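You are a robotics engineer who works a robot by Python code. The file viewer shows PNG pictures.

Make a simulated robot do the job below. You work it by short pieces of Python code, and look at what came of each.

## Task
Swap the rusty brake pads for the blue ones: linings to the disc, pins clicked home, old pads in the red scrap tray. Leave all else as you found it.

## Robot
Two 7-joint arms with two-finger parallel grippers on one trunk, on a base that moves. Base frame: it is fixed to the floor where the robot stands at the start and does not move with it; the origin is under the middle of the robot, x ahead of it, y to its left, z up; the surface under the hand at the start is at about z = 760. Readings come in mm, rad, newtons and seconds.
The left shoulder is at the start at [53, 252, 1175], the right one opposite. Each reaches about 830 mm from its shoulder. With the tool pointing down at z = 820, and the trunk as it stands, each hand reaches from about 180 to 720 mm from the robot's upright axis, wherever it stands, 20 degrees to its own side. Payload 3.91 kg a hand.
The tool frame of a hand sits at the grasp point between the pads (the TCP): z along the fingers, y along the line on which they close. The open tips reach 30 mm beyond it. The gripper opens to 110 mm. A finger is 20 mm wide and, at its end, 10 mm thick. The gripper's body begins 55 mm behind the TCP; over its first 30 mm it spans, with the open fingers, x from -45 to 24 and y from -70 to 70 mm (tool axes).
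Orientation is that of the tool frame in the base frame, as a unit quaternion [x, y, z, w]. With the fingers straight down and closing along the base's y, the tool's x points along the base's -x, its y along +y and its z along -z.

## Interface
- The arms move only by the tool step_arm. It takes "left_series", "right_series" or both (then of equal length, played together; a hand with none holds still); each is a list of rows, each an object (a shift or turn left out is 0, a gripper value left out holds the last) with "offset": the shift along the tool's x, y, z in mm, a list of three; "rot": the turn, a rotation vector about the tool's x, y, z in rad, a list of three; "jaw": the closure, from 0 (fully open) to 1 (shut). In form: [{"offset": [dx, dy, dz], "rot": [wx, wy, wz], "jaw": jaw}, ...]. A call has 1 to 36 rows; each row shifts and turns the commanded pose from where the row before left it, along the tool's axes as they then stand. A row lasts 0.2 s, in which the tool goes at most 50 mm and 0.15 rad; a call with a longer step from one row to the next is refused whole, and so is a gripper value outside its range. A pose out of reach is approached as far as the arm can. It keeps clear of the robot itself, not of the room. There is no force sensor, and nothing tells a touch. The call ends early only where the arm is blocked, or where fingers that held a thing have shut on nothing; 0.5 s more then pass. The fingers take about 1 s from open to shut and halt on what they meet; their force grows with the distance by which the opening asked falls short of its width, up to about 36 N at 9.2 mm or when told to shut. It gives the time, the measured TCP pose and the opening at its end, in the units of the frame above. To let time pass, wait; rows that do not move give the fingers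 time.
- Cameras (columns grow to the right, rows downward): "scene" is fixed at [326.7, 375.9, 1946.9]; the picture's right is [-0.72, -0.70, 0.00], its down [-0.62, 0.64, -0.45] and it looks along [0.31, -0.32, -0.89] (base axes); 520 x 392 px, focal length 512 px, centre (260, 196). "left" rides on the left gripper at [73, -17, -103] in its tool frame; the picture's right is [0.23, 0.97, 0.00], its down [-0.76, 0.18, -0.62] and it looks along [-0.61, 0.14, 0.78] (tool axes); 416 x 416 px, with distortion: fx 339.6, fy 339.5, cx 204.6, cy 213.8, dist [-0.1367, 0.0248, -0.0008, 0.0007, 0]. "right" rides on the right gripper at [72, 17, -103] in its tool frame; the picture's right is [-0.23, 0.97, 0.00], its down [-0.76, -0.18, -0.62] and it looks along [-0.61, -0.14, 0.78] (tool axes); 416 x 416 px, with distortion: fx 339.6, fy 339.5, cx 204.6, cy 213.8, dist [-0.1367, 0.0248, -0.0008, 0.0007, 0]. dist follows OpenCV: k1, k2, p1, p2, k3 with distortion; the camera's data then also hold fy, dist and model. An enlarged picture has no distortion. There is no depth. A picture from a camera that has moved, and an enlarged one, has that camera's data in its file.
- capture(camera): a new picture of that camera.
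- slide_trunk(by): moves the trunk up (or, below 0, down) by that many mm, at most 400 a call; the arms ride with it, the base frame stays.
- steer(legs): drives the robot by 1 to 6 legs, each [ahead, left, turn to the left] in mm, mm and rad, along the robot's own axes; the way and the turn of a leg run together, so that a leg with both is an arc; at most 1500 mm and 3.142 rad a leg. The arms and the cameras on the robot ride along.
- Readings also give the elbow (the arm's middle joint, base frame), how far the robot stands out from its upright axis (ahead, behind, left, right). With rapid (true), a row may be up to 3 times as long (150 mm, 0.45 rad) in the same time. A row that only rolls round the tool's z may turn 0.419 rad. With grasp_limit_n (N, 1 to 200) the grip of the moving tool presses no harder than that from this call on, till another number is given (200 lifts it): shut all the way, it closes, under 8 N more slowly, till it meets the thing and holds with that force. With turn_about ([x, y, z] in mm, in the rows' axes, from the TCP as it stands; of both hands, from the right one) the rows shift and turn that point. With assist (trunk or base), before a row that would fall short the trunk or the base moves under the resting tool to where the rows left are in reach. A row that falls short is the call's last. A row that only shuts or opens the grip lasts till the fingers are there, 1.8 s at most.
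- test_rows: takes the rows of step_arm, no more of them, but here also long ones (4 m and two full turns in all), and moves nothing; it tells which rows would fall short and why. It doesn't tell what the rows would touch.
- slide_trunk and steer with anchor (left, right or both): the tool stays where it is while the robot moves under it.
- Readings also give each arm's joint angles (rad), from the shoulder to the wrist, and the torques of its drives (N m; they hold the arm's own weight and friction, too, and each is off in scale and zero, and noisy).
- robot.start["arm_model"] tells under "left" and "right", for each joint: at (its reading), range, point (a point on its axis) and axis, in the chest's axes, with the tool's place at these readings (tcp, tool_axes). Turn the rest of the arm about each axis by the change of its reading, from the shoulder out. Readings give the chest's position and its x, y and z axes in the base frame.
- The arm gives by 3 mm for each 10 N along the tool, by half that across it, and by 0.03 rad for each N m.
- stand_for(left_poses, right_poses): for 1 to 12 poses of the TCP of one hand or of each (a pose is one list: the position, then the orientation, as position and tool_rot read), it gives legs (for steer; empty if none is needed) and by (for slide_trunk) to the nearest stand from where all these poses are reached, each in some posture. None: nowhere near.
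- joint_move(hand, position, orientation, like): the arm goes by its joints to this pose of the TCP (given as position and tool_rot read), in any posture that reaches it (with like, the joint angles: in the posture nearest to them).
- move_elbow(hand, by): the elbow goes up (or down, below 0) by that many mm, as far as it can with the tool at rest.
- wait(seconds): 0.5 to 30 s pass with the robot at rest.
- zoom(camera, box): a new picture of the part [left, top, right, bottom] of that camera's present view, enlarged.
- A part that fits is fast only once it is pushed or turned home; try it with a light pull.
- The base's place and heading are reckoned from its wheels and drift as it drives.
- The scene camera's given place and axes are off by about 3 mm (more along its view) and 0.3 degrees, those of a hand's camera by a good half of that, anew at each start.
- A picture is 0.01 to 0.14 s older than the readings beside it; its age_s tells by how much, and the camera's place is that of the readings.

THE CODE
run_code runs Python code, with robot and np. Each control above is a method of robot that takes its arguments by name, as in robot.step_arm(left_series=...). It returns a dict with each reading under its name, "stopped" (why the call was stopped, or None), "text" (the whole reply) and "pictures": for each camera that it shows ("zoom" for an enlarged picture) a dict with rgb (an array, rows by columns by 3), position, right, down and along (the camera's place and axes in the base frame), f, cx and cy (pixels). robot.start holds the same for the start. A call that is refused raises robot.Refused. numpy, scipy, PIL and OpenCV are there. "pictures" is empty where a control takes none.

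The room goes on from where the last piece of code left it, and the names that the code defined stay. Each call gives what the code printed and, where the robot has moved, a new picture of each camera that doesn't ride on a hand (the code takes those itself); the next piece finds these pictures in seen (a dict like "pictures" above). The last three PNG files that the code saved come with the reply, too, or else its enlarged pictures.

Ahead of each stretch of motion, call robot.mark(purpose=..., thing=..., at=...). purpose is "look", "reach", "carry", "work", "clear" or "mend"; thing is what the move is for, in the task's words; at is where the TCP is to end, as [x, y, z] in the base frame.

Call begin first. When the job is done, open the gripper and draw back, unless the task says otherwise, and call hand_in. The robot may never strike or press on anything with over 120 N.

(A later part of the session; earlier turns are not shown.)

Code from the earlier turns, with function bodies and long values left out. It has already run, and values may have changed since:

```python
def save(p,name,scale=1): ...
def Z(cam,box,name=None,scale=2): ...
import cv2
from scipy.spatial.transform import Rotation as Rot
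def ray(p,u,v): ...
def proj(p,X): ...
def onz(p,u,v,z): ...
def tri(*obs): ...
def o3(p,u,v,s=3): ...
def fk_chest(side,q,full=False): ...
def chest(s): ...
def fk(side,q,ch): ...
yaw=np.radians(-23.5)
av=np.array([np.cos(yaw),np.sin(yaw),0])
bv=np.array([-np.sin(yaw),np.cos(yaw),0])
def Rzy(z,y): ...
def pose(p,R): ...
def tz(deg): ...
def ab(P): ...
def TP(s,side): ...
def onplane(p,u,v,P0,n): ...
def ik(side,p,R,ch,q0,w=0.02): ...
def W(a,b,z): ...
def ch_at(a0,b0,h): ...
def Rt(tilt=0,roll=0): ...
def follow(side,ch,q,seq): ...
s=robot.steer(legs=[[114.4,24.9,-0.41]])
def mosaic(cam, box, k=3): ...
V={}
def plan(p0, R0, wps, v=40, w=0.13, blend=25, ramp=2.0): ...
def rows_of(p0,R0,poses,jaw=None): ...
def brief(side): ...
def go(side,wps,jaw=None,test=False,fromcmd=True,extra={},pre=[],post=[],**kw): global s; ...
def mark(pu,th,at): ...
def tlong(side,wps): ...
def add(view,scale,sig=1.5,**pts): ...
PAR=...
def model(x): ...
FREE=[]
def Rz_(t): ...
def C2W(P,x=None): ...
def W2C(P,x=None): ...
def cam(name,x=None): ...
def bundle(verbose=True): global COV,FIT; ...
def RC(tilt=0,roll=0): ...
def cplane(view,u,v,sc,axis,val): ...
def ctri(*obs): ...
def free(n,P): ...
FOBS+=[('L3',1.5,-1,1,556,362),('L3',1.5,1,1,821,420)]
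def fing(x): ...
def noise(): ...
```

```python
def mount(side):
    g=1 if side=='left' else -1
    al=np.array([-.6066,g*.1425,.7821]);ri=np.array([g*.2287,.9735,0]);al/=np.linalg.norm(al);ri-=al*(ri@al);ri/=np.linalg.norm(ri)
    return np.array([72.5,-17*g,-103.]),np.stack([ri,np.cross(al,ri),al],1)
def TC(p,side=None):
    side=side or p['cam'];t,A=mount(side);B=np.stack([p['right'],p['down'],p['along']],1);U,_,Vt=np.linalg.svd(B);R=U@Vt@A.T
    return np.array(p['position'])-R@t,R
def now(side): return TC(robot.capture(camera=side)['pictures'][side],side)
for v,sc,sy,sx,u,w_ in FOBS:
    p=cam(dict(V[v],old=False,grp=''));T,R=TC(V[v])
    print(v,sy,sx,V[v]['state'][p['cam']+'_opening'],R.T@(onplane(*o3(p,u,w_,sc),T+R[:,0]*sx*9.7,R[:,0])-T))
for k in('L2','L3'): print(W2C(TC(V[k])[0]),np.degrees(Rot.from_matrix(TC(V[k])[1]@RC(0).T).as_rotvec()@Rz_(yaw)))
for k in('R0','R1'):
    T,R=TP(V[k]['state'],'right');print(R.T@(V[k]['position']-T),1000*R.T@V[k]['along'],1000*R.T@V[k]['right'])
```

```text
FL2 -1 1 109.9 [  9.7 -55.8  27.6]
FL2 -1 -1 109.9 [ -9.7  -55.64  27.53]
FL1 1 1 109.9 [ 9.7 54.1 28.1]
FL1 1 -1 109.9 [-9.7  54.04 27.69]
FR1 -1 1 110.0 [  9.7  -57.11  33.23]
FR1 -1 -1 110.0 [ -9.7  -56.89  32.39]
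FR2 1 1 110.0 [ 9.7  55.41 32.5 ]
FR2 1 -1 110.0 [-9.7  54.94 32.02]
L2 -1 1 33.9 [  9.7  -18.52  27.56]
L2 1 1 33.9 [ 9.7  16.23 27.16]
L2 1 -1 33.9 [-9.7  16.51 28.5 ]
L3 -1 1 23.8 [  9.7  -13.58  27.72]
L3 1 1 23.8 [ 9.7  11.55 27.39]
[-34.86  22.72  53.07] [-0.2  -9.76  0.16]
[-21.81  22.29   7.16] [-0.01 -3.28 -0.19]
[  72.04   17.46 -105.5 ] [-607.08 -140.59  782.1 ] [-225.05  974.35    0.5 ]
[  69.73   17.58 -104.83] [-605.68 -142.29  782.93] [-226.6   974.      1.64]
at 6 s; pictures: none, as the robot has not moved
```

```python
PAR.pop('fyc')
def fing(x):
    r=[];cs={}
    for v,sc,sy,sx,u,w_ in FOBS:
        if v not in cs: cs[v]=cam(dict(V[v],old=False,grp=''),x),TC(V[v])
        p,(T,R)=cs[v];op=p['state'][p['cam']+'_opening']
        r.append((proj(p,T+R@[sx*x['fw']+x['fx'],sy*(op/2+x['fo']),x['fz']])[0]-[(u+.5)/sc-.5,(w_+.5)/sc-.5])/(p['f']*.2/150))
    return np.concatenate(r)
EXTRA=[fing];PAR['fz']=(29.7,.7);bundle();noise()
def where(side):
    T,R=now(side);print(side,'C',W2C(T),'abz',ab(T),'rot',np.degrees(Rot.from_matrix(R@RC(0).T).as_rotvec()@Rz_(yaw)));return T,R
where('left');
```

```text
S0 rms 0.72 {'brRi': [-0.3, 2.0]}
L0 rms 0.91 {'brLi': [-2.0, -0.6], 'brRc': [-2.1, 0.7], 'sL': [-1.5, -2.0]}
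R0 rms 1.17 {}
S2 rms 0.48 {}
L0b rms 0.30 {}
R1 rms 0.18 {}
L1 rms 0.76 {}
L2 rms 0.84 {'brLi': [2.1, 2.3]}
L3 rms 0.74 {'BL': [-2.4, -0.3]}
extra [ 0.3 -0.1 -0.5 -1.1 -0.7  1.  -0.7 -0.5 -0.5  0.5  0.1 -0.1 -0.5  0.2  1.1  0.   0.5 -0.1  0.9 -0.9  0.2  1.7  0.5  0.3 -0.3 -0.6]
ca=600.42±0.48, cb=196.84±0.24, cz=1041.77±0.83, cyaw=-0.0031±0.0016, w=38.45±0.09, t=13.44±0.12, D=74.45±0.24, ba1=-56.39±0.46, ba2=131.09±0.84, bb=113.91±0.28, bz=-265.40±1.07, pb=21.95±0.07, ra=-0.75±0.20, rz=-6.07±0.25, ea=-20.68±0.27, pz=-13.26±0.40, bra=-7.82±0.17, bri=39.85±0.12, bro=55.68±0.14, brc=67.72±0.18, brz=-0.27±0.23, brcz=-16.51±0.32, ox=0.02±0.66, oy=0.10±1.26, oyaw=0.0010±0.0021, scenep0=2.83±1.75, scener0=-0.0021±0.0016, scenep1=-0.43±1.66, scener1=0.0066±0.0016, scenep2=1.57±1.88, scener2=-0.0008±0.0016, leftp0=1.96±0.22, leftr0=0.0017±0.0014, leftp1=0.44±0.47, leftr1=0.0009±0.0013, leftp2=0.45±0.66, leftr2=0.0036±0.0012, rightp0=1.68±0.30, rightr0=0.0030±0.0017, rightp1=0.45±0.50, rightr1=-0.0012±0.0016, rightp2=-0.98±0.64, rightr2=-0.0017±0.0013, fw=9.80±0.07, fz=29.76±0.62, fo=0.81±0.13, fx=-0.02±0.20, sL_a=-19.26±0.40, sL_b=47.00±0.29, sL_z=-47.00±0.76, sR_a=-20.89±0.27, sR_b=-45.78±0.16, sR_z=-44.02±0.43, padNL_a=18.98±2.95, padNL_b=32.68±0.61, padNL_z=-3.62±2.86, padNR_a=18.82±2.53, padNR_b=-32.69±0.80, padNR_z=-3.28±2.45
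L0 [-0.05  0.04  0.07] [-0.05 -0.15 -1.38]
L1 [-0.07  0.15 -0.04] [-0.14 -0.04 -0.05]
L2 [ 0.26  0.23 -0.19] [-0.91  1.12  0.57]
L3 [-0.17 -0.18  0.13] [ 0.67 -0.58  0.43]
R0 [ 0.01 -0.17  0.06] [ 0.62 -0.32  0.24]
R1 [-0.01 -0.04 -0.01] [ 0.56 -0.08 -0.36]
left C [-20.66  21.59   7.05] abz [ 579.83  218.5  1048.82] rot [-0.01 -3.28 -0.21]
at 6 s; pictures: none, as the robot has not moved
```

```python
def step(side,rows,**kw):
    global s
    s=robot.step_arm(**{side+'_series':rows},**kw);rep(side)
def rep(side):
    T,R=now(side);print(side,'t',s['clock'],'C',W2C(T),'abz',ab(T),'rot',np.degrees(Rot.from_matrix(R@RC(0).T).as_rotvec()@Rz_(yaw)),'open',s[side+'_opening'],'\n  q',s[side+'_joint angles'],'tq',s[side+'_joint torques'],'elbow',ab(s[side+'_elbow']),'chestz',s['chest position'][2],'stopped',s['stopped'])
def mk(side,wps,jaw=None,start=None,**kw):
    p0,R0=start or now(side);return rows_of(p0,R0,plan(p0,R0,wps,**kw),jaw)
def go(side,wps,jaw=None,pre=[],post=[],extra={},**kw): step(side,pre+mk(side,wps,jaw,**kw)+post,**extra)
def test(side,wps,jaw=None,**kw):
    r=mk(side,wps,jaw,**kw);print(len(r),robot.test_rows(**{side+'_series':r})['text'])
def dC(d): return C2W(d)-C2W([0,0,0])
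def rel(R,ds): return [{'offset':(R.T@dC(d)).tolist()} for d in ds]
T,R=now('left')
mark('reach','left pin',C2W([-20.8,22,9.5]))
step('left',[dict(rel(R,[[-0.1,0.3,2.4]])[0],jaw=1),{'jaw':1}])
V['L4']=mosaic('left',[60,60,330,290],3);save(V['L4'],'a.png',1)
GL=now('left')
mark('work','left pin',C2W([-125,22,9.5]))
step('left',rel(R,[[-1.5,0,0],[-2.5,0,0],[-4,0,0],[-6,0,0],[-6,0,0]]))
V['L5']=mosaic('left',[60,60,330,290],3);save(V['L5'],'b.png',1.5)
```

```text
left t 6.7 C [-20.33  22.33   8.45] abz [ 580.17  219.24 1050.22] rot [-0.06 -3.07 -0.3 ] open 13.4 
  q [2.217, 0.696, -1.677, 1.894, 1.717, -1.541, 1.178] tq [19.39, -0.23, 10.0, -3.43, -0.38, -0.04, -0.12] elbow [ 425.89  492.36 1235.6 ] chestz 1182.6 stopped None
left t 8.0 C [-36.63  21.79   8.32] abz [ 563.86  218.74 1050.08] rot [-0.04 -3.99  0.05] open 13.4 
  q [2.222, 0.723, -1.67, 1.97, 1.703, -1.538, 1.236] tq [17.27, -2.58, 8.92, -0.23, 2.24, -0.55, -0.19] elbow [ 421.48  502.   1240.  ] chestz 1182.8 stopped None
at 8 s; pictures: scene, a.png, b.png
```

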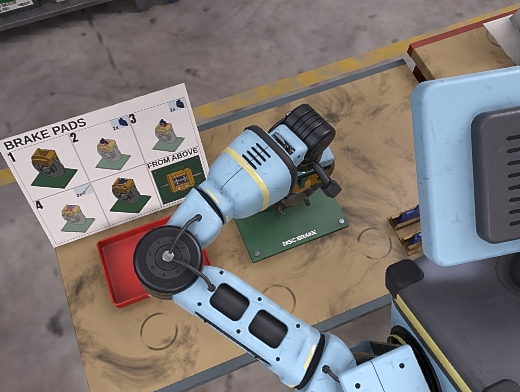

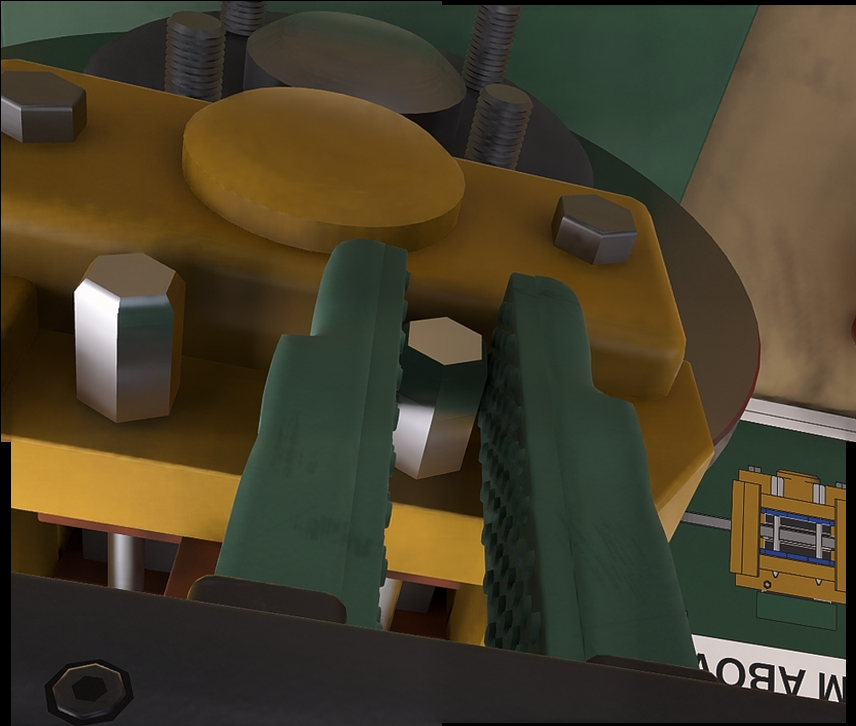

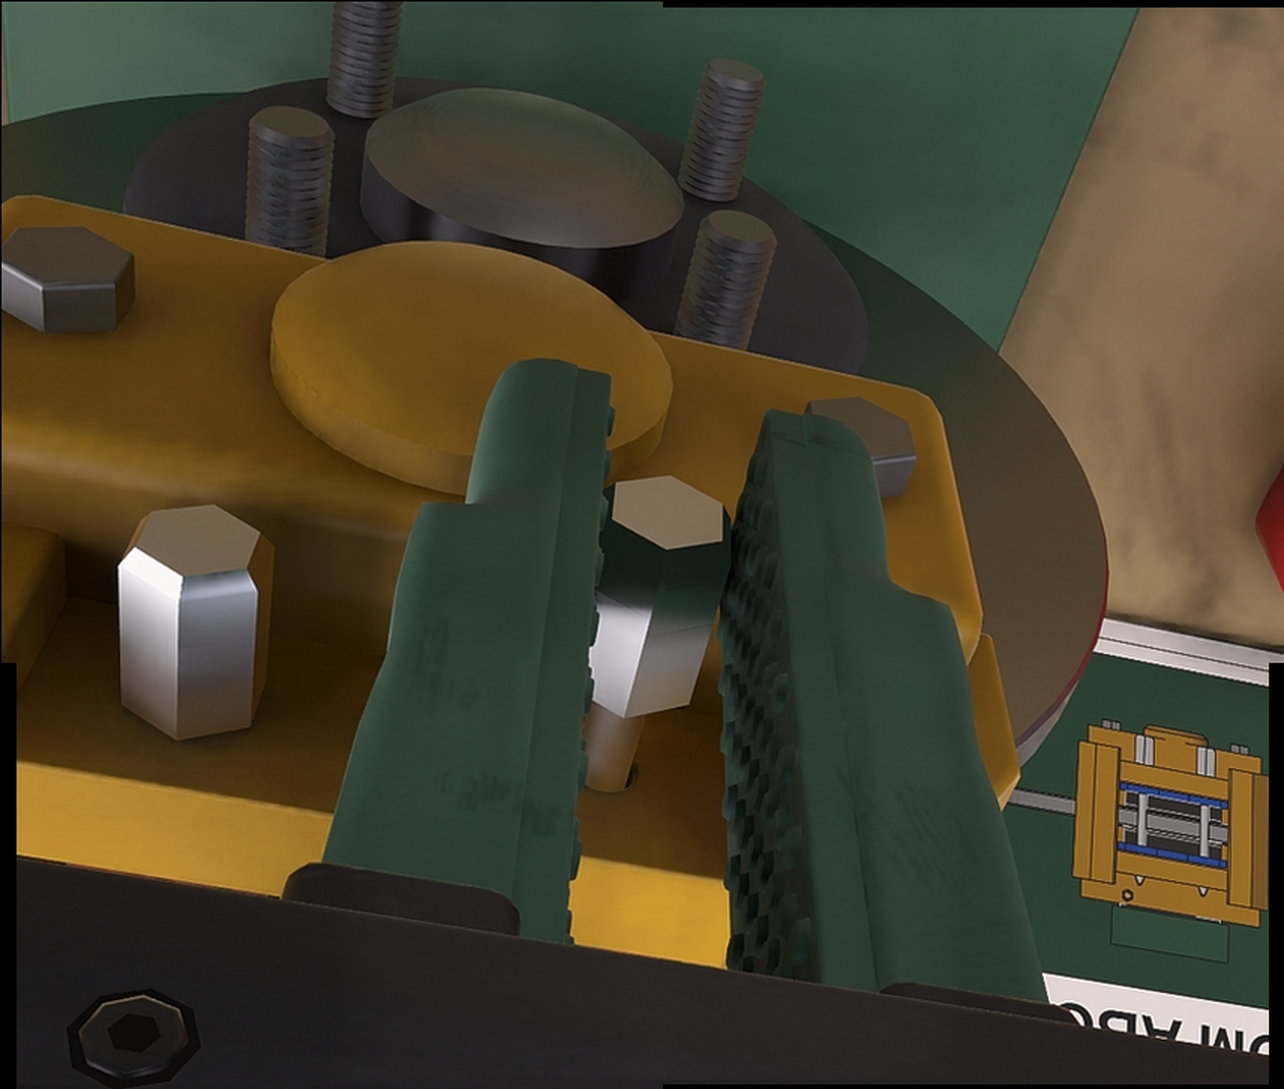

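```python
R=GL[1]
rows=rel(R,[[-3,0,-.3],[-6,0,-.3],[-9,0,0],[-11,0,0],[-11,0,0],[-11,0,0],[-11,0,0],[-9,0,0],[-5,0,0]])
step('left',rows)
V['L6']=mosaic('left',[60,60,330,290],3);save(V['L6'],'b.png',1.5)
V['S6']=mosaic('scene',[248,140,348,215],5);save(V['S6'],'c.png',2.5)
```

```text
left t 10.5 C [-117.16   21.88    9.82] abz [ 483.34  219.09 1051.59] rot [-0.08 -3.35 -0.22] open 13.4 
  q [2.264, 0.799, -1.655, 2.25, 1.751, -1.534, 1.431] tq [14.67, -1.51, 8.02, -3.67, -0.27, -0.02, -0.1] elbow [ 398.8   519.07 1245.  ] chestz 1181.6 stopped None
at 11 s; pictures: scene, b.png, c.png
```

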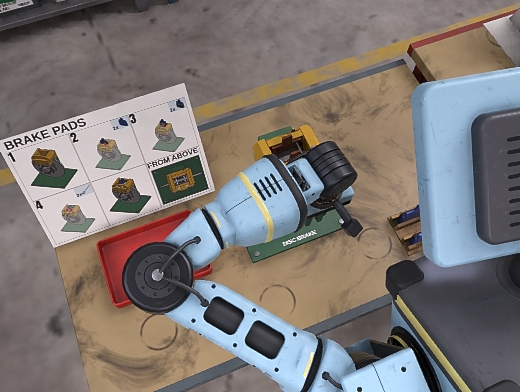

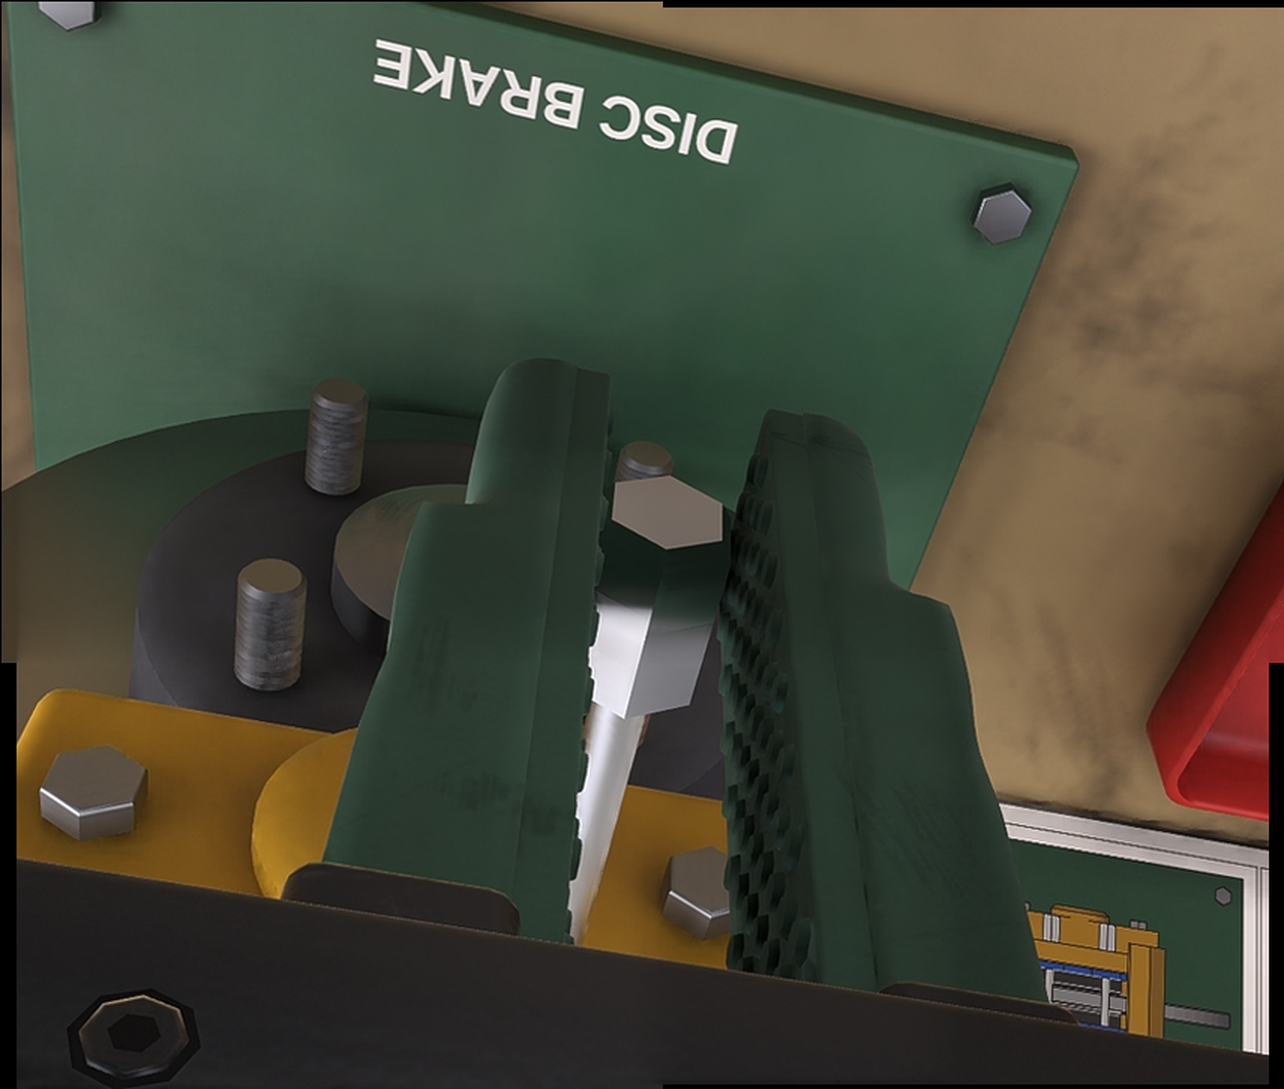

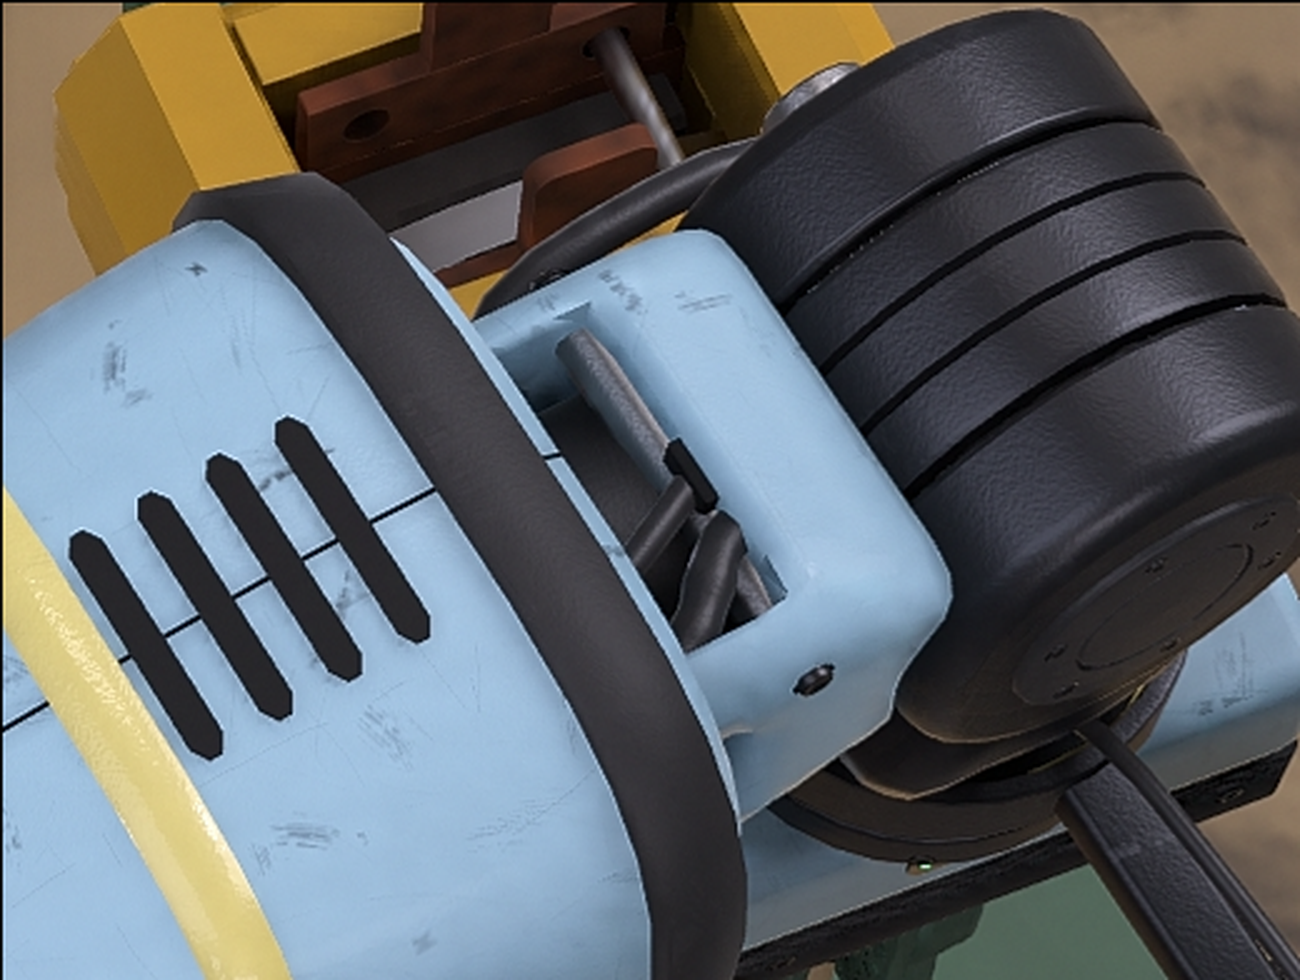

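```python
add('L6',1.5,boFL=(1002,216),sR=(78,839),sL=(711,939))
add('L5',1.5,ridR=(178,740),endR=(198,539),sR=(45,333))
add('L6',1.5,tD=(731,164),tE=(374,80));add('L1',1.5,tD=(947,453),tE=(619,362));add('L0b',3,2,tD=(805,729),tE=(480,503));add('S2',3,2,tD=(868,869))
free('tD',(-50,40,-271));free('tE',(-50,-40,-271))
bundle();noise()
def ortho(view,P0,ex,ey,nx,ny):
    p=cam(view);g=np.mgrid[0:ny,0:nx].reshape(2,-1).T;uv=proj(p,P0+g[:,1:2]*ex+g[:,0:1]*ey).astype(np.float32).reshape(ny,nx,2)
    return cv2.remap(np.asarray(p['rgb']),uv[...,0],uv[...,1],cv2.INTER_CUBIC)
def sweep(v1,v2,a0,a1,b0,b1,zs):
    out=[]
    for z in zs:
        I=[]
        for v in(v1,v2):
            im=ortho(v,W(a1,b1,z),-bv*.5,-av*.5,int((b1-b0)*2),int((a1-a0)*2)).mean(2);im=cv2.GaussianBlur(im,(0,0),1.5)-cv2.GaussianBlur(im,(0,0),10);I.append((im-im.mean())/im.std())
        out.append((I[0]*I[1]).mean())
    i=int(np.argmax(out));print(v1,v2,zs[i],round(out[i],2))
zs=np.arange(750,772,.25)
sweep('L1','R1',500,600,-20,50,zs);sweep('L6','S2',560,640,345,400,zs);sweep('L6','L1',560,640,345,400,zs);sweep('L6','L0b',540,620,340,375,zs)
test('left',[(W(465,330,1045),RC(3)),(W(435,380,830),RC(2))])
```

```text
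S0 rms 0.71 {}
L0 rms 0.82 {'brRc': [-2.0, 0.7]}
R0 rms 1.16 {}
S2 rms 0.42 {}
L0b rms 0.28 {}
R1 rms 0.26 {}
L1 rms 0.80 {'sL': [2.1, 1.3]}
L2 rms 0.85 {'brLi': [2.1, 2.2]}
L3 rms 0.81 {'BL': [-2.4, -0.5]}
L6 rms 1.42 {'sL': [-3.5, -2.3]}
L5 rms 0.74 {}
extra [ 0.3 -0.  -0.5 -1.1 -0.7  0.9 -0.7 -0.6 -0.4  0.5  0.2 -0.  -0.5  0.2  1.2  0.   0.4 -0.1  0.9 -0.9  0.2  1.7  0.5  0.3 -0.4 -0.7]
ca=600.26±0.46, cb=197.19±0.21, cz=1041.24±0.80, cyaw=-0.0034±0.0016, w=38.52±0.08, t=13.45±0.12, D=74.50±0.23, ba1=-56.73±0.45, ba2=130.95±0.80, bb=114.06±0.26, bz=-265.79±1.00, pb=22.00±0.07, ra=-0.74±0.20, rz=-6.12±0.25, ea=-20.72±0.26, pz=-13.35±0.37, bra=-7.85±0.17, bri=39.92±0.12, bro=55.77±0.13, brc=67.82±0.17, brz=-0.25±0.23, brcz=-16.53±0.32, ox=-0.23±0.63, oy=0.56±1.22, oyaw=0.0008±0.0020, scenep0=1.99±1.66, scener0=-0.0030±0.0015, scenep1=-0.76±1.61, scener1=0.0070±0.0015, scenep2=0.33±1.77, scener2=-0.0005±0.0016, leftp0=1.94±0.20, leftr0=0.0024±0.0014, leftp1=0.57±0.47, leftr1=0.0009±0.0012, leftp2=0.42±0.66, leftr2=0.0040±0.0011, rightp0=1.71±0.30, rightr0=0.0041±0.0017, rightp1=0.63±0.50, rightr1=-0.0015±0.0016, rightp2=-1.00±0.64, rightr2=-0.0018±0.0013, fw=9.79±0.07, fz=29.72±0.62, fo=0.81±0.13, fx=-0.01±0.20, sL_a=-19.64±0.41, sL_b=47.08±0.24, sL_z=-46.38±0.68, sR_a=-20.88±0.27, sR_b=-45.92±0.14, sR_z=-44.29±0.39, padNL_a=18.99±2.95, padNL_b=32.74±0.62, padNL_z=-3.60±2.87, padNR_a=18.91±2.53, padNR_b=-32.77±0.80, padNR_z=-3.36±2.47, tD_a=-52.95±0.53, tD_b=44.62±0.29, tD_z=-268.38±1.28, tE_a=-53.01±0.56, tE_b=-43.65±0.30, tE_z=-268.90±1.46
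L0 [-0.02  0.05  0.06] [-0.11  0.08 -1.26]
L1 [-0.03  0.11 -0.1 ] [ 0.39  0.26 -0.25]
L2 [ 0.54  0.03 -0.24] [-0.2   1.88  1.04]
L3 [ 0.11 -0.49  0.15] [1.34 0.43 0.87]
L5 [-0.21  0.67 -0.06] [-1.66 -0.82 -0.33]
L6 [-0.32 -0.02  0.15] [-0.19 -1.25 -0.21]
R0 [-0.02 -0.15  0.06] [ 0.54 -0.41  0.43]
R1 [-0.03 -0.06 -0.02] [ 0.8  -0.19 -0.56]
L1 R1 763.5 0.03
L6 S2 757.5 0.64
L6 L1 760.0 0.95
L6 L0b 761.75 0.96
11 every row is in reach
at 11 s; pictures: scene
```

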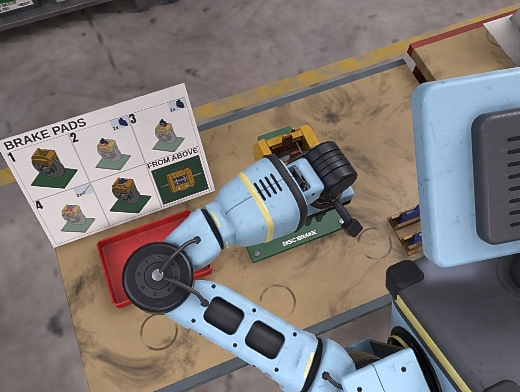

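```python
PINL=W(435,380,791)
mark('carry','left pin',PINL)
r_=mk('left',[(W(465,330,1045),RC(3)),(W(435,380,850),RC(2)),(PINL,RC(1.5))],v=38,ramp=3)
step('left',r_)
V['L7']=mosaic('left',[60,60,330,290],3);save(V['L7'],'b.png',1)
```

```text
left t 13.6 C [-165.21  181.56 -251.44] abz [435.68 379.31 789.8 ] rot [ 0.28 -1.56  0.12] open 13.4 
  q [1.778, 1.229, -2.061, 2.21, 1.047, -1.086, 1.131] tq [9.78, 2.6, 6.31, 0.08, -0.06, -0.08, -0.21] elbow [ 287.2   606.96 1134.9 ] chestz 1182.7 stopped None
at 14 s; pictures: scene, b.png
```

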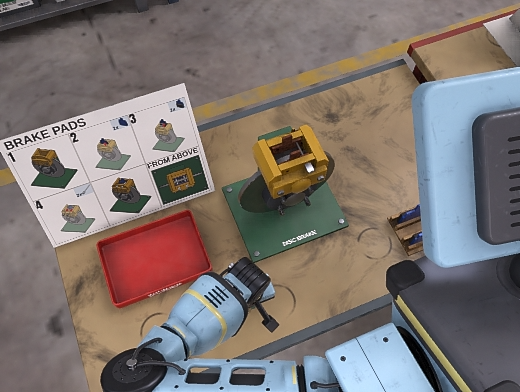

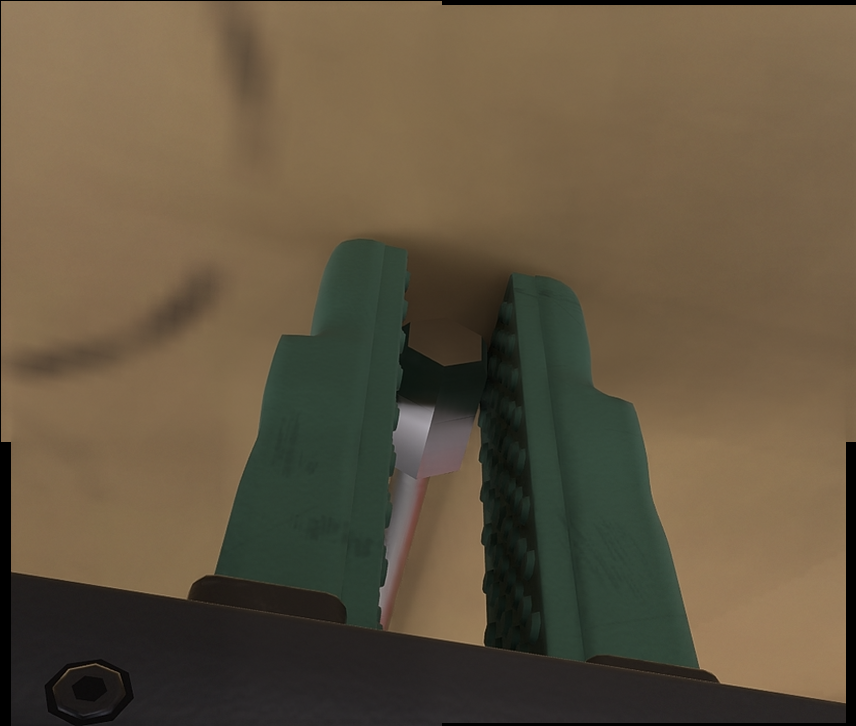

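```python
V['S7']=mosaic('scene',[248,120,334,185],6);save(V['S7'],'a.png',3)
READY=W(600,450,1150)
mark('clear','left pin',READY)
step('left',[{'jaw':1-25/110},{}])
V['L8']=mosaic('left',[60,60,330,290],3);save(V['L8'],'b.png',1)
go('left',[(W(436,380,850),RC(1.5)),(READY,RC(0,90))],v=40,ramp=2.5)
V['S8']=mosaic('scene',[170,265,256,330],6);save(V['S8'],'c.png',2)
tlong('right',[(C2W([-45,-22,60]),RC(8))])
tlong('right',[(C2W([-15,-22,9]),RC(8))])
tlong('right',[(C2W([-120,-22,9]),RC(8))])
```

```text
left t 14.3 C [-166.14  180.95 -251.01] abz [434.75 378.71 790.23] rot [ 0.09 -1.4   0.12] open 25.4 
  q [1.778, 1.232, -2.059, 2.208, 1.052, -1.08, 1.124] tq [10.37, 2.21, 6.33, 0.19, -0.17, 0.0, -0.07] elbow [ 287.78  605.36 1134.2 ] chestz 1182.7 stopped None
left t 18.0 C [ -1.04 252.78 110.44] abz [ 600.09  449.97 1151.68] rot [ -0.26   0.08 -90.04] open 25.4 
  q [2.377, 1.054, -1.642, 1.573, 1.78, -1.857, -1.035] tq [16.45, -3.84, 8.61, -2.63, -0.22, 0.05, -0.1] elbow [ 334.25  575.73 1249.3 ] chestz 1184.5 stopped None
right hand would fall short: row 1 (row 1: joint 2 at its end (1 is at the shoulder); short by 269.0 mm and 0.087 rad; another posture of the arm reaches the last pose; with assist the robot looks for a place from which the rows are in reach)
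right hand would fall short: row 1 (row 1: joint 2 at its end (1 is at the shoulder); short by 288.0 mm and 0.087 rad; another posture of the arm reaches the last pose; with assist the robot looks for a place from which the rows are in reach)
right hand would fall short: row 1 (row 1: joint 2 at its end (1 is at the shoulder); short by 266.0 mm and 0.087 rad; another posture of the arm reaches the last pose; with assist the robot looks for a place from which the rows are in reach)
at 18 s; pictures: scene, a.png, b.png, c.png
```

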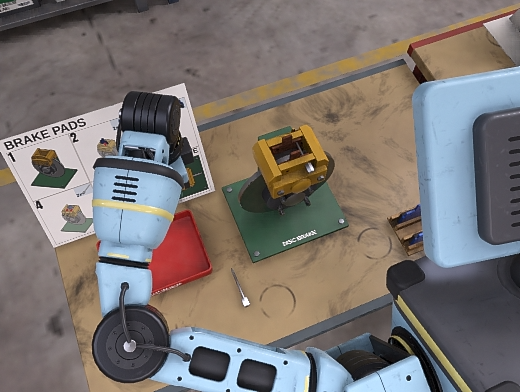

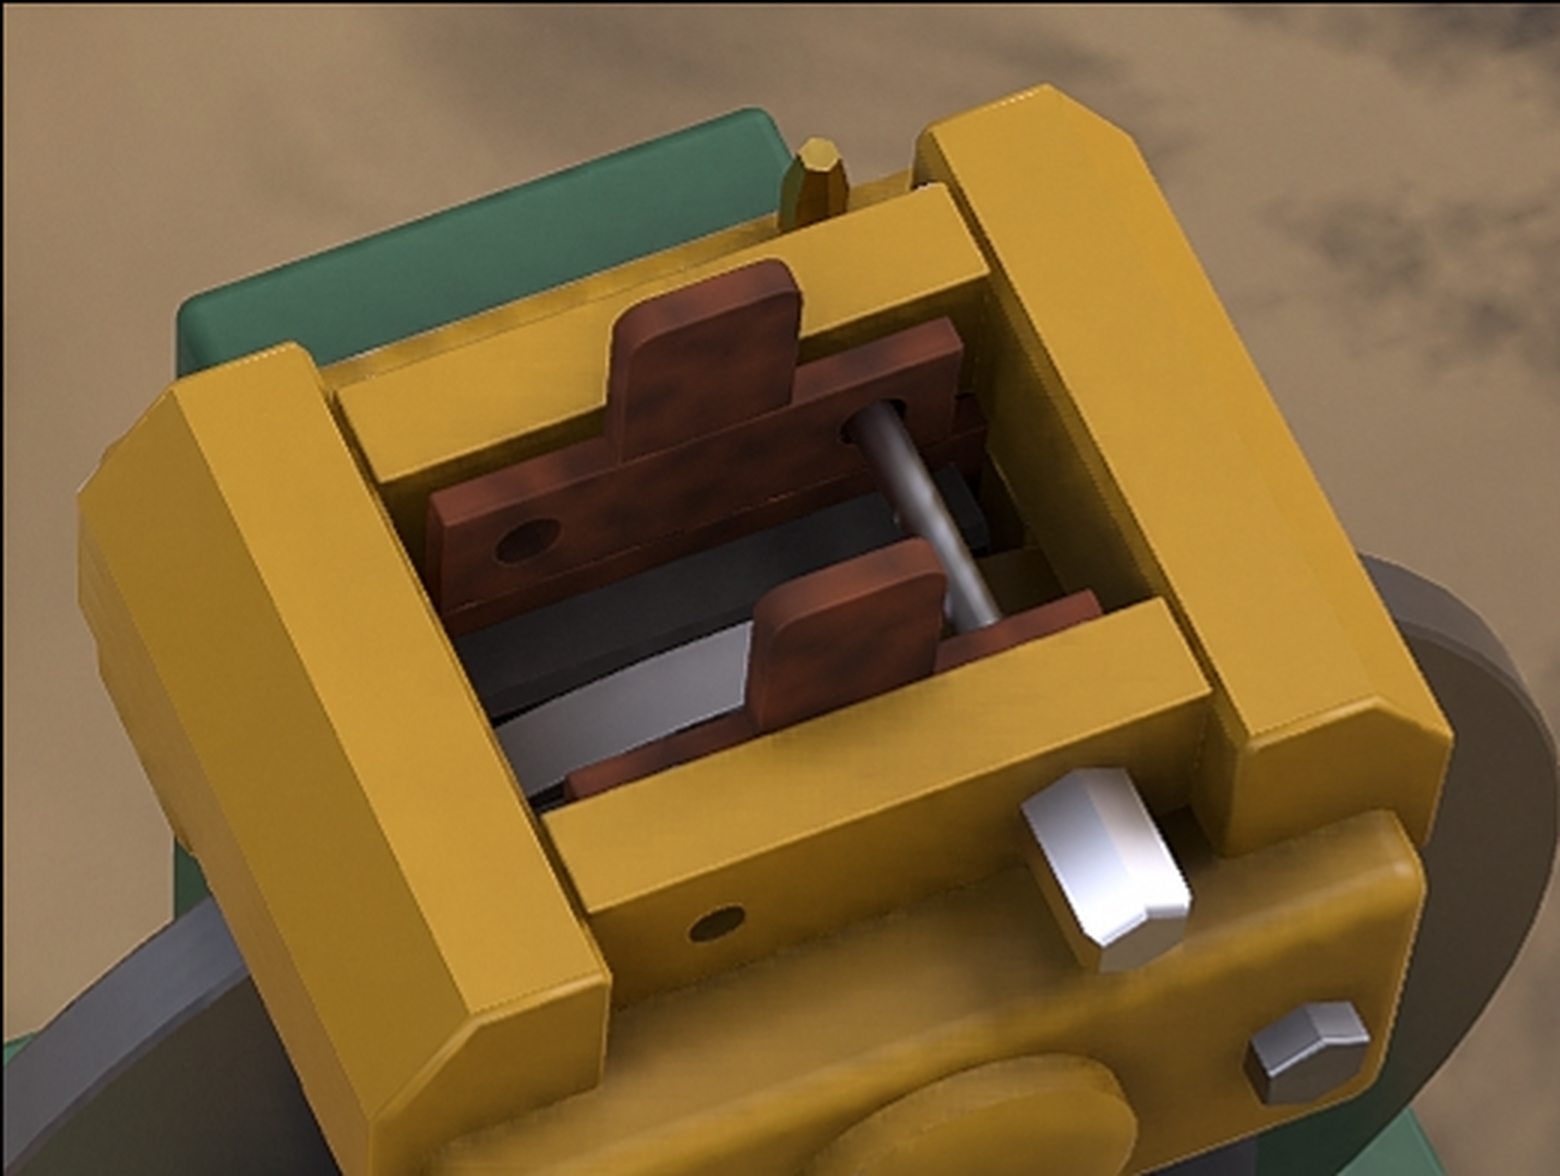

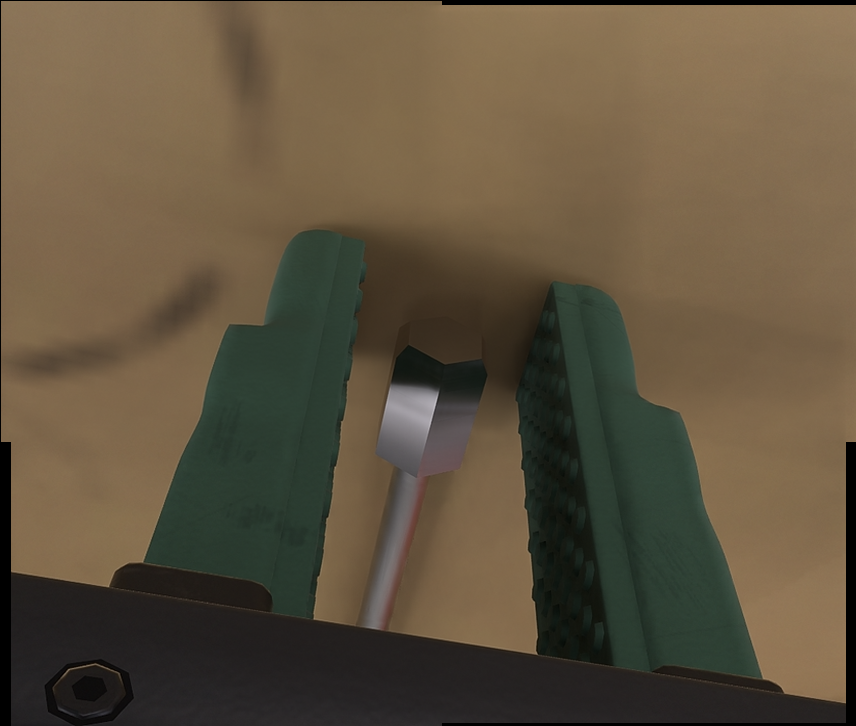

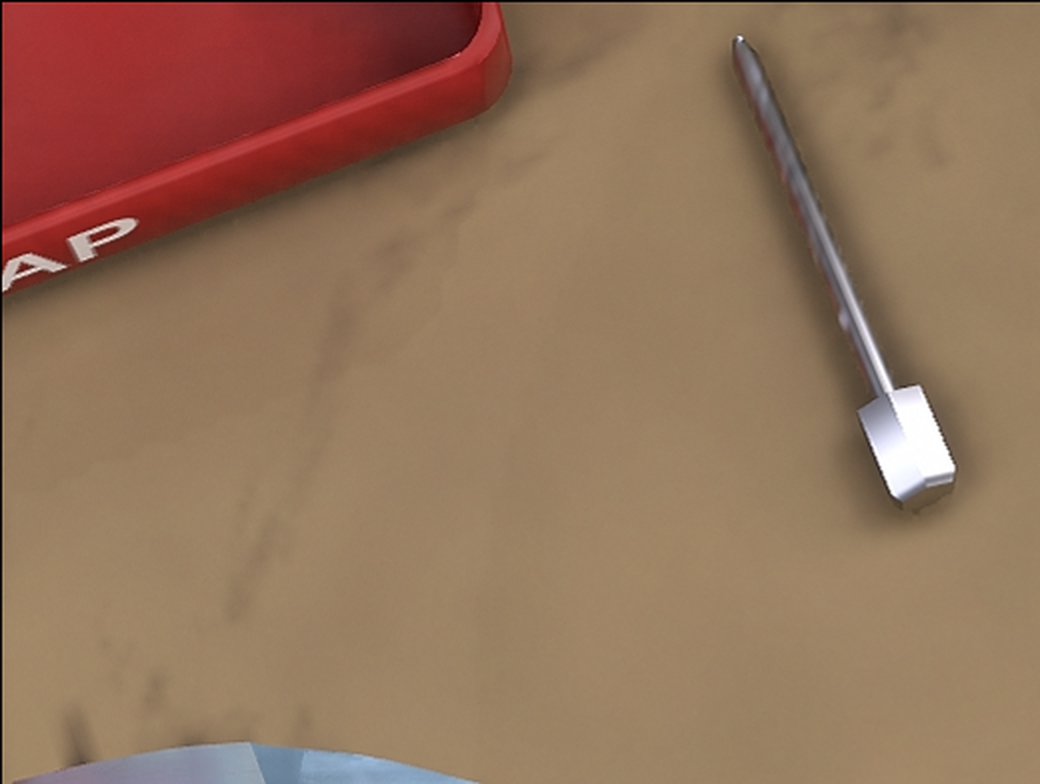

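```python
V['L9']=mosaic('left',[60,40,330,290],4);save(V['L9'],'b.png',1.2)
ch=chest(s);qs=np.array(s['right_joint angles'])
PRE=C2W([-65,-35,105])
qe,e=ik('right',PRE,RC(10),ch,np.array([2.3,-0.2,-1.5,1.3,-1.39,1.56,-1.62]),w=.002);print(qe,e)
for t in np.linspace(0,1,11):
    q=qs+(qe-qs)*t;p,R=fk('right',q,ch);P=fk_chest('right',q,True)[2];print(ab(p),ab(R[:,2]),ab(ch[0]+ch[1]@P[3]))
print('hole',cplane('S7',717,923,3,0,0),cplane('S7',689,932,3,0,0),cplane('S7',746,914,3,0,0))
for uv,z in (((738,37),763),((890,392),774.5),((925,495),767.5)): print(ab(onz(*o3(cam('S8'),*uv,2),z)))
```

```text
[ 2.37 -0.09 -1.55  1.42 -1.34  1.61 -1.62] 3.1692367816322024e-05
[ 461.69 -198.01 1256.49] [-0. -0. -1.] [ 226.69 -398.   1440.05]
[ 468.85 -288.4  1275.34] [ 0.14  0.19 -0.97] [ 176.51 -463.39 1385.81]
[ 473.45 -356.41 1257.75] [ 0.24  0.38 -0.89] [ 154.86 -509.8  1309.5 ]
[ 492.46 -384.78 1216.38] [ 0.27  0.56 -0.79] [ 168.48 -533.37 1227.44]
[ 529.33 -365.04 1172.94] [ 0.23  0.7  -0.68] [ 215.52 -532.19 1157.37]
[ 572.95 -299.64 1145.99] [ 0.12  0.78 -0.61] [ 285.91 -506.46 1114.03]
[ 605.14 -201.05 1141.5 ] [-0.03  0.79 -0.61] [ 363.92 -458.49 1105.56]
[ 612.16  -88.19 1151.44] [-0.15  0.71 -0.69] [ 432.13 -392.39 1131.61]
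[ 593.31   19.   1160.85] [-0.18  0.53 -0.83] [ 475.75 -313.59 1183.73]
[ 561.44  104.95 1158.76] [-0.07  0.28 -0.96] [ 486.02 -228.22 1247.73]
[ 535.14  162.41 1146.24] [ 0.17 -0.   -0.98] [ 461.99 -142.48 1307.35]
hole [  0.    22.   -13.71] [ -0.    25.49 -13.47] [  0.    18.36 -14.04]
[536.49 379.9  763.  ]
[454.5  379.23 774.5 ]
[434.91 379.85 767.5 ]
at 18 s; pictures: b.png
```

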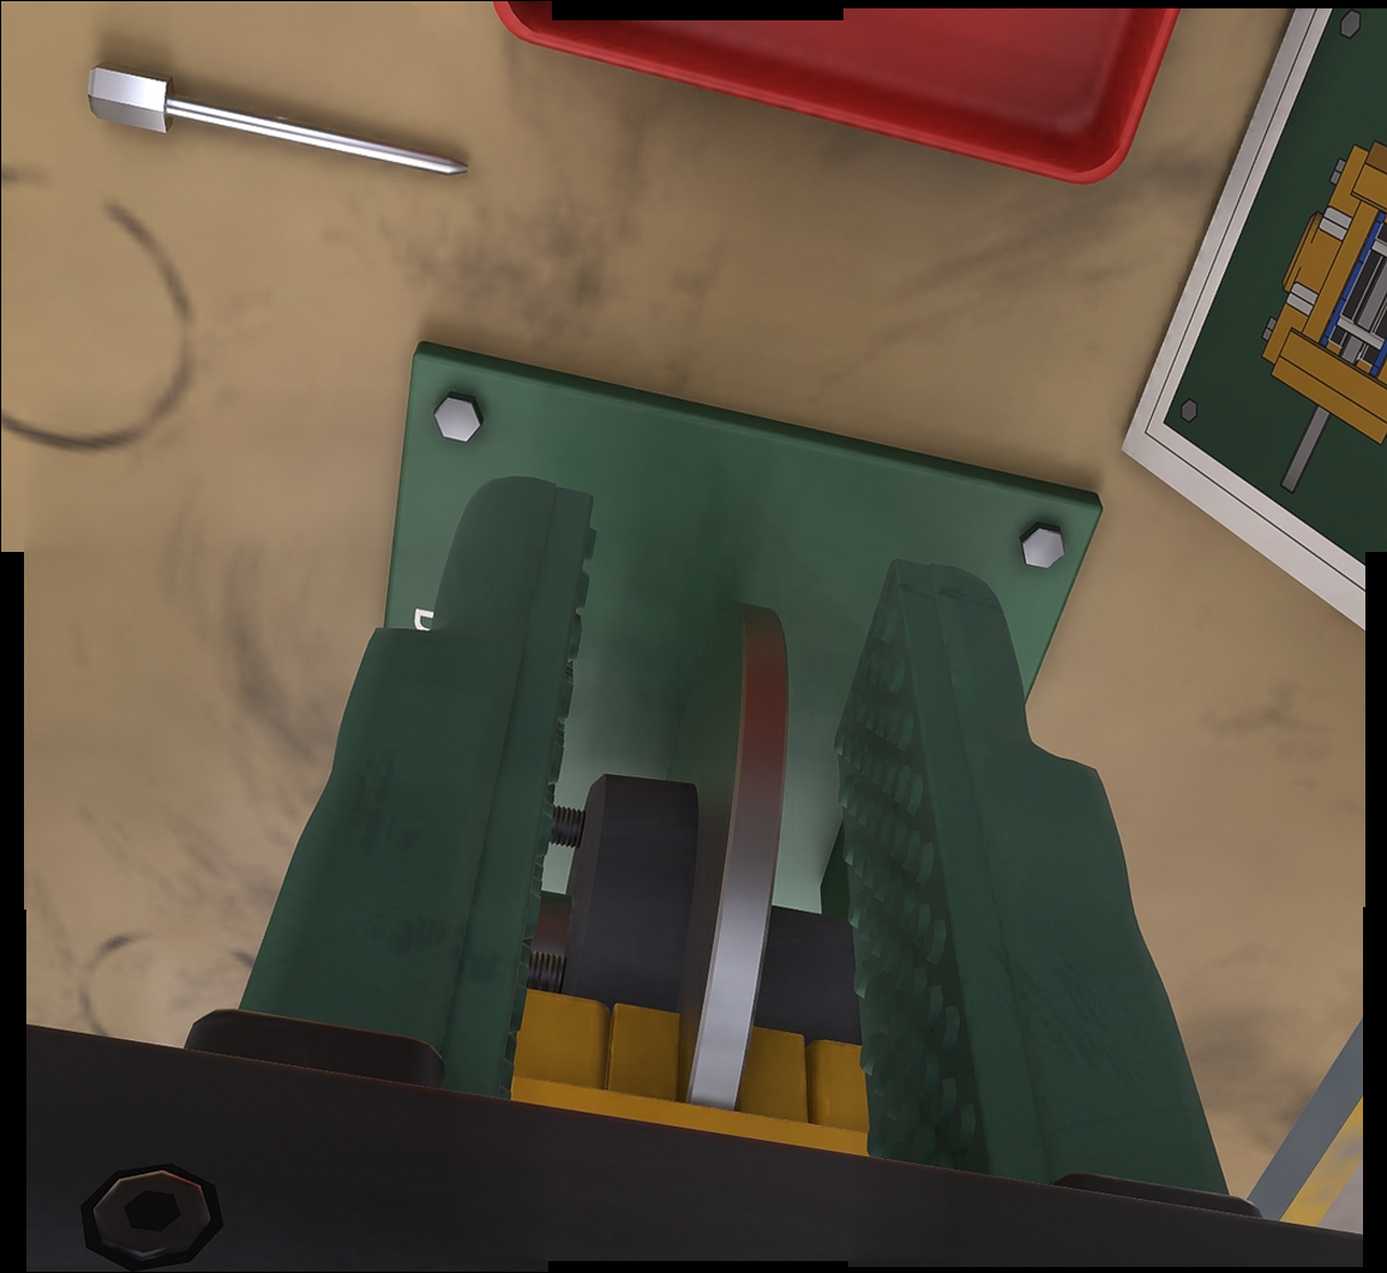

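```python
add('L9',1.2,boFL=(457,419),boRL=(1042,548))
mark('reach','right pin',C2W([-21,-22,9]))
pp=pose(PRE,RC(10))
s=robot.joint_move(hand='right',position=pp[:3],orientation=pp[3:],like=[float(x) for x in qe]);rep('right')
V['R2']=mosaic('right',[100,0,380,280],3);save(V['R2'],'a.png',1.7)
test('right',[(C2W([-23,-22,9]),RC(6)),(C2W([-120,-22,9]),RC(6))])
```

```text
Traceback (most recent call last):
  File "code25", line 5, in <module>
    s=robot.joint_move(hand='right',position=pp[:3],orientation=pp[3:],like=[float(x) for x in qe]);rep('right')
Refused: it found no way there; nothing moved
at 18 s; pictures: scene
```

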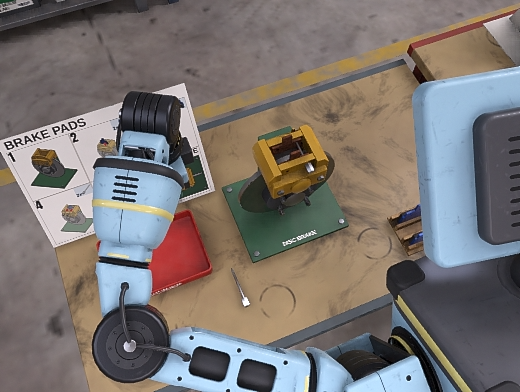

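```python
def dev(qe):
    Ps=np.array([fk('right',qs+(qe-qs)*t,ch)[0] for t in np.linspace(0,1,21)]);d=Ps[-1]-Ps[0]
    t=np.clip((Ps-Ps[0])@d/(d@d),0,1);return np.linalg.norm(Ps-Ps[0]-t[:,None]*d,axis=1).max().round(),np.linalg.norm(Ps-Ps[0]-np.linspace(0,1,21)[:,None]*d,axis=1).max().round(),(min(Ps[0,2],Ps[-1,2])-Ps[:,2].min()).round()
for tgt,R in ((PRE,RC(10)),(W(520,60,1150),RC(10)),(W(520,-60,1150),RC(10)),(W(520,-200,1150),RC(10)),(W(520,-280,1150),RC(10))):
  for j3 in (-.9,-1.2,-1.6,-2.0):
    q,e=ik('right',tgt,R,ch,np.array([1.0-j3*.85,0.2,j3,1.5,-1.39,1.56,-1.62]),w=.002);print(ab(tgt),q,round(e,1),dev(q))
```

```text
[ 535.14  162.41 1146.24] [ 2.38 -0.09 -1.55  1.42 -1.33  1.6  -1.62] 0.0 (np.float64(199.0), np.float64(315.0), np.float64(4.0))
[ 535.14  162.41 1146.24] [ 2.4  -0.09 -1.57  1.42 -1.32  1.59 -1.62] 0.0 (np.float64(198.0), np.float64(314.0), np.float64(2.0))
[ 535.14  162.41 1146.24] [ 2.39 -0.09 -1.56  1.42 -1.32  1.59 -1.62] 0.0 (np.float64(198.0), np.float64(314.0), np.float64(3.0))
[ 535.14  162.41 1146.24] [ 2.45 -0.09 -1.63  1.42 -1.25  1.53 -1.64] 0.0 (np.float64(193.0), np.float64(309.0), np.float64(0.0))
[ 520.   60. 1150.] [ 2.21  0.2  -1.33  1.78 -1.46  1.8  -1.53] 0.0 (np.float64(186.0), np.float64(271.0), np.float64(19.0))
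[ 520.   60. 1150.] [ 2.3   0.22 -1.44  1.78 -1.38  1.7  -1.55] 0.0 (np.float64(180.0), np.float64(265.0), np.float64(8.0))
[ 520.   60. 1150.] [ 2.43  0.22 -1.58  1.78 -1.28  1.56 -1.58] 0.0 (np.float64(173.0), np.float64(256.0), np.float64(0.0))
[ 520.   60. 1150.] [ 2.59  0.21 -1.76  1.78 -1.15  1.41 -1.64] 0.0 (np.float64(163.0), np.float64(245.0), np.float64(0.0))
[ 520.  -60. 1150.] [ 2.21  0.56 -1.33  2.02 -1.39  1.79 -1.65] 0.0 (np.float64(178.0), np.float64(222.0), np.float64(15.0))
[ 520.  -60. 1150.] [ 2.31  0.58 -1.44  2.02 -1.35  1.71 -1.66] 0.0 (np.float64(174.0), np.float64(219.0), np.float64(9.0))
[ 520.  -60. 1150.] [ 2.48  0.58 -1.63  2.02 -1.27  1.56 -1.7 ] 0.0 (np.float64(168.0), np.float64(212.0), np.float64(0.0))
[ 520.  -60. 1150.] [ 2.65  0.56 -1.83  2.02 -1.17  1.41 -1.76] 0.0 (np.float64(162.0), np.float64(205.0), np.float64(0.0))
[ 520. -200. 1150.] [ 2.23  0.98 -1.34  2.13 -1.37  1.8  -1.96] 0.0 (np.float64(185.0), np.float64(185.0), np.float64(13.0))
[ 520. -200. 1150.] [ 2.31  0.99 -1.44  2.13 -1.34  1.75 -1.97] 0.0 (np.float64(185.0), np.float64(186.0), np.float64(12.0))
[ 520. -200. 1150.] [ 2.54  0.99 -1.71  2.13 -1.28  1.63 -2.01] 0.0 (np.float64(184.0), np.float64(185.0), np.float64(10.0))
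[ 520. -200. 1150.] [ 2.71  0.97 -1.91  2.13 -1.23  1.52 -2.04] 0.0 (np.float64(181.0), np.float64(182.0), np.float64(9.0))
[ 520. -280. 1150.] [ 2.19  1.19 -1.3   2.1  -1.39  1.84 -2.2 ] 0.0 (np.float64(160.0), np.float64(173.0), np.float64(11.0))
[ 520. -280. 1150.] [ 2.28  1.19 -1.4   2.1  -1.38  1.8  -2.21] 0.0 (np.float64(161.0), np.float64(174.0), np.float64(11.0))
[ 520. -280. 1150.] [ 2.58  1.19 -1.75  2.1  -1.32  1.69 -2.23] 0.0 (np.float64(163.0), np.float64(178.0), np.float64(14.0))
[ 520. -280. 1150.] [ 2.8   1.17 -2.02  2.1  -1.27  1.59 -2.26] 0.0 (np.float64(164.0), np.float64(179.0), np.float64(16.0))
at 18 s; pictures: none, as the robot has not moved
```

```python
mark('reach','right pin',C2W([-21,-22,9]))
for tgt in (W(525,110,1150),W(520,60,1150),W(520,-60,1160),W(520,-130,1170),W(520,-200,1180),W(520,-280,1180)):
    q,e=ik('right',tgt,RC(10),ch,np.array([1.0+1.6*.85,0.2,-1.6,1.5,-1.39,1.56,-1.62]),w=.002);pp=pose(tgt,RC(10))
    try:
        s=robot.joint_move(hand='right',position=pp[:3],orientation=pp[3:],like=[float(x) for x in q]);rep('right');break
    except robot.Refused as ex: print(ab(tgt),dev(q),ex)
save(robot.capture(camera='right')['pictures']['right'],'a.png',2)
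test('right',[(C2W([-45,-22,70]),RC(8)),(C2W([-23,-22,9]),RC(6)),(C2W([-120,-22,9]),RC(6))])
```

```text
[ 525.  110. 1150.] (np.float64(184.0), np.float64(284.0), np.float64(0.0)) it found no way there; nothing moved
[ 520.   60. 1150.] (np.float64(173.0), np.float64(256.0), np.float64(0.0)) it found no way there; nothing moved
[ 520.  -60. 1160.] (np.float64(167.0), np.float64(212.0), np.float64(1.0)) it found no way there; nothing moved
[ 520. -130. 1170.] (np.float64(173.0), np.float64(196.0), np.float64(10.0)) it found no way there; nothing moved
right t 23.5 C [ -77.61 -397.42  140.96] abz [ 521.28 -199.96 1182.2 ] rot [ -0.16 -10.     0.09] open 110.0 
  q [2.557, 0.969, -1.639, 2.068, -1.234, 1.702, -2.021] tq [14.35, -3.77, 5.25, -4.0, -0.16, -0.17, 0.1] elbow [ 338.97 -459.33 1290.6 ] chestz 1184.0 stopped None
16 every row is in reach
at 24 s; pictures: scene, a.png
```

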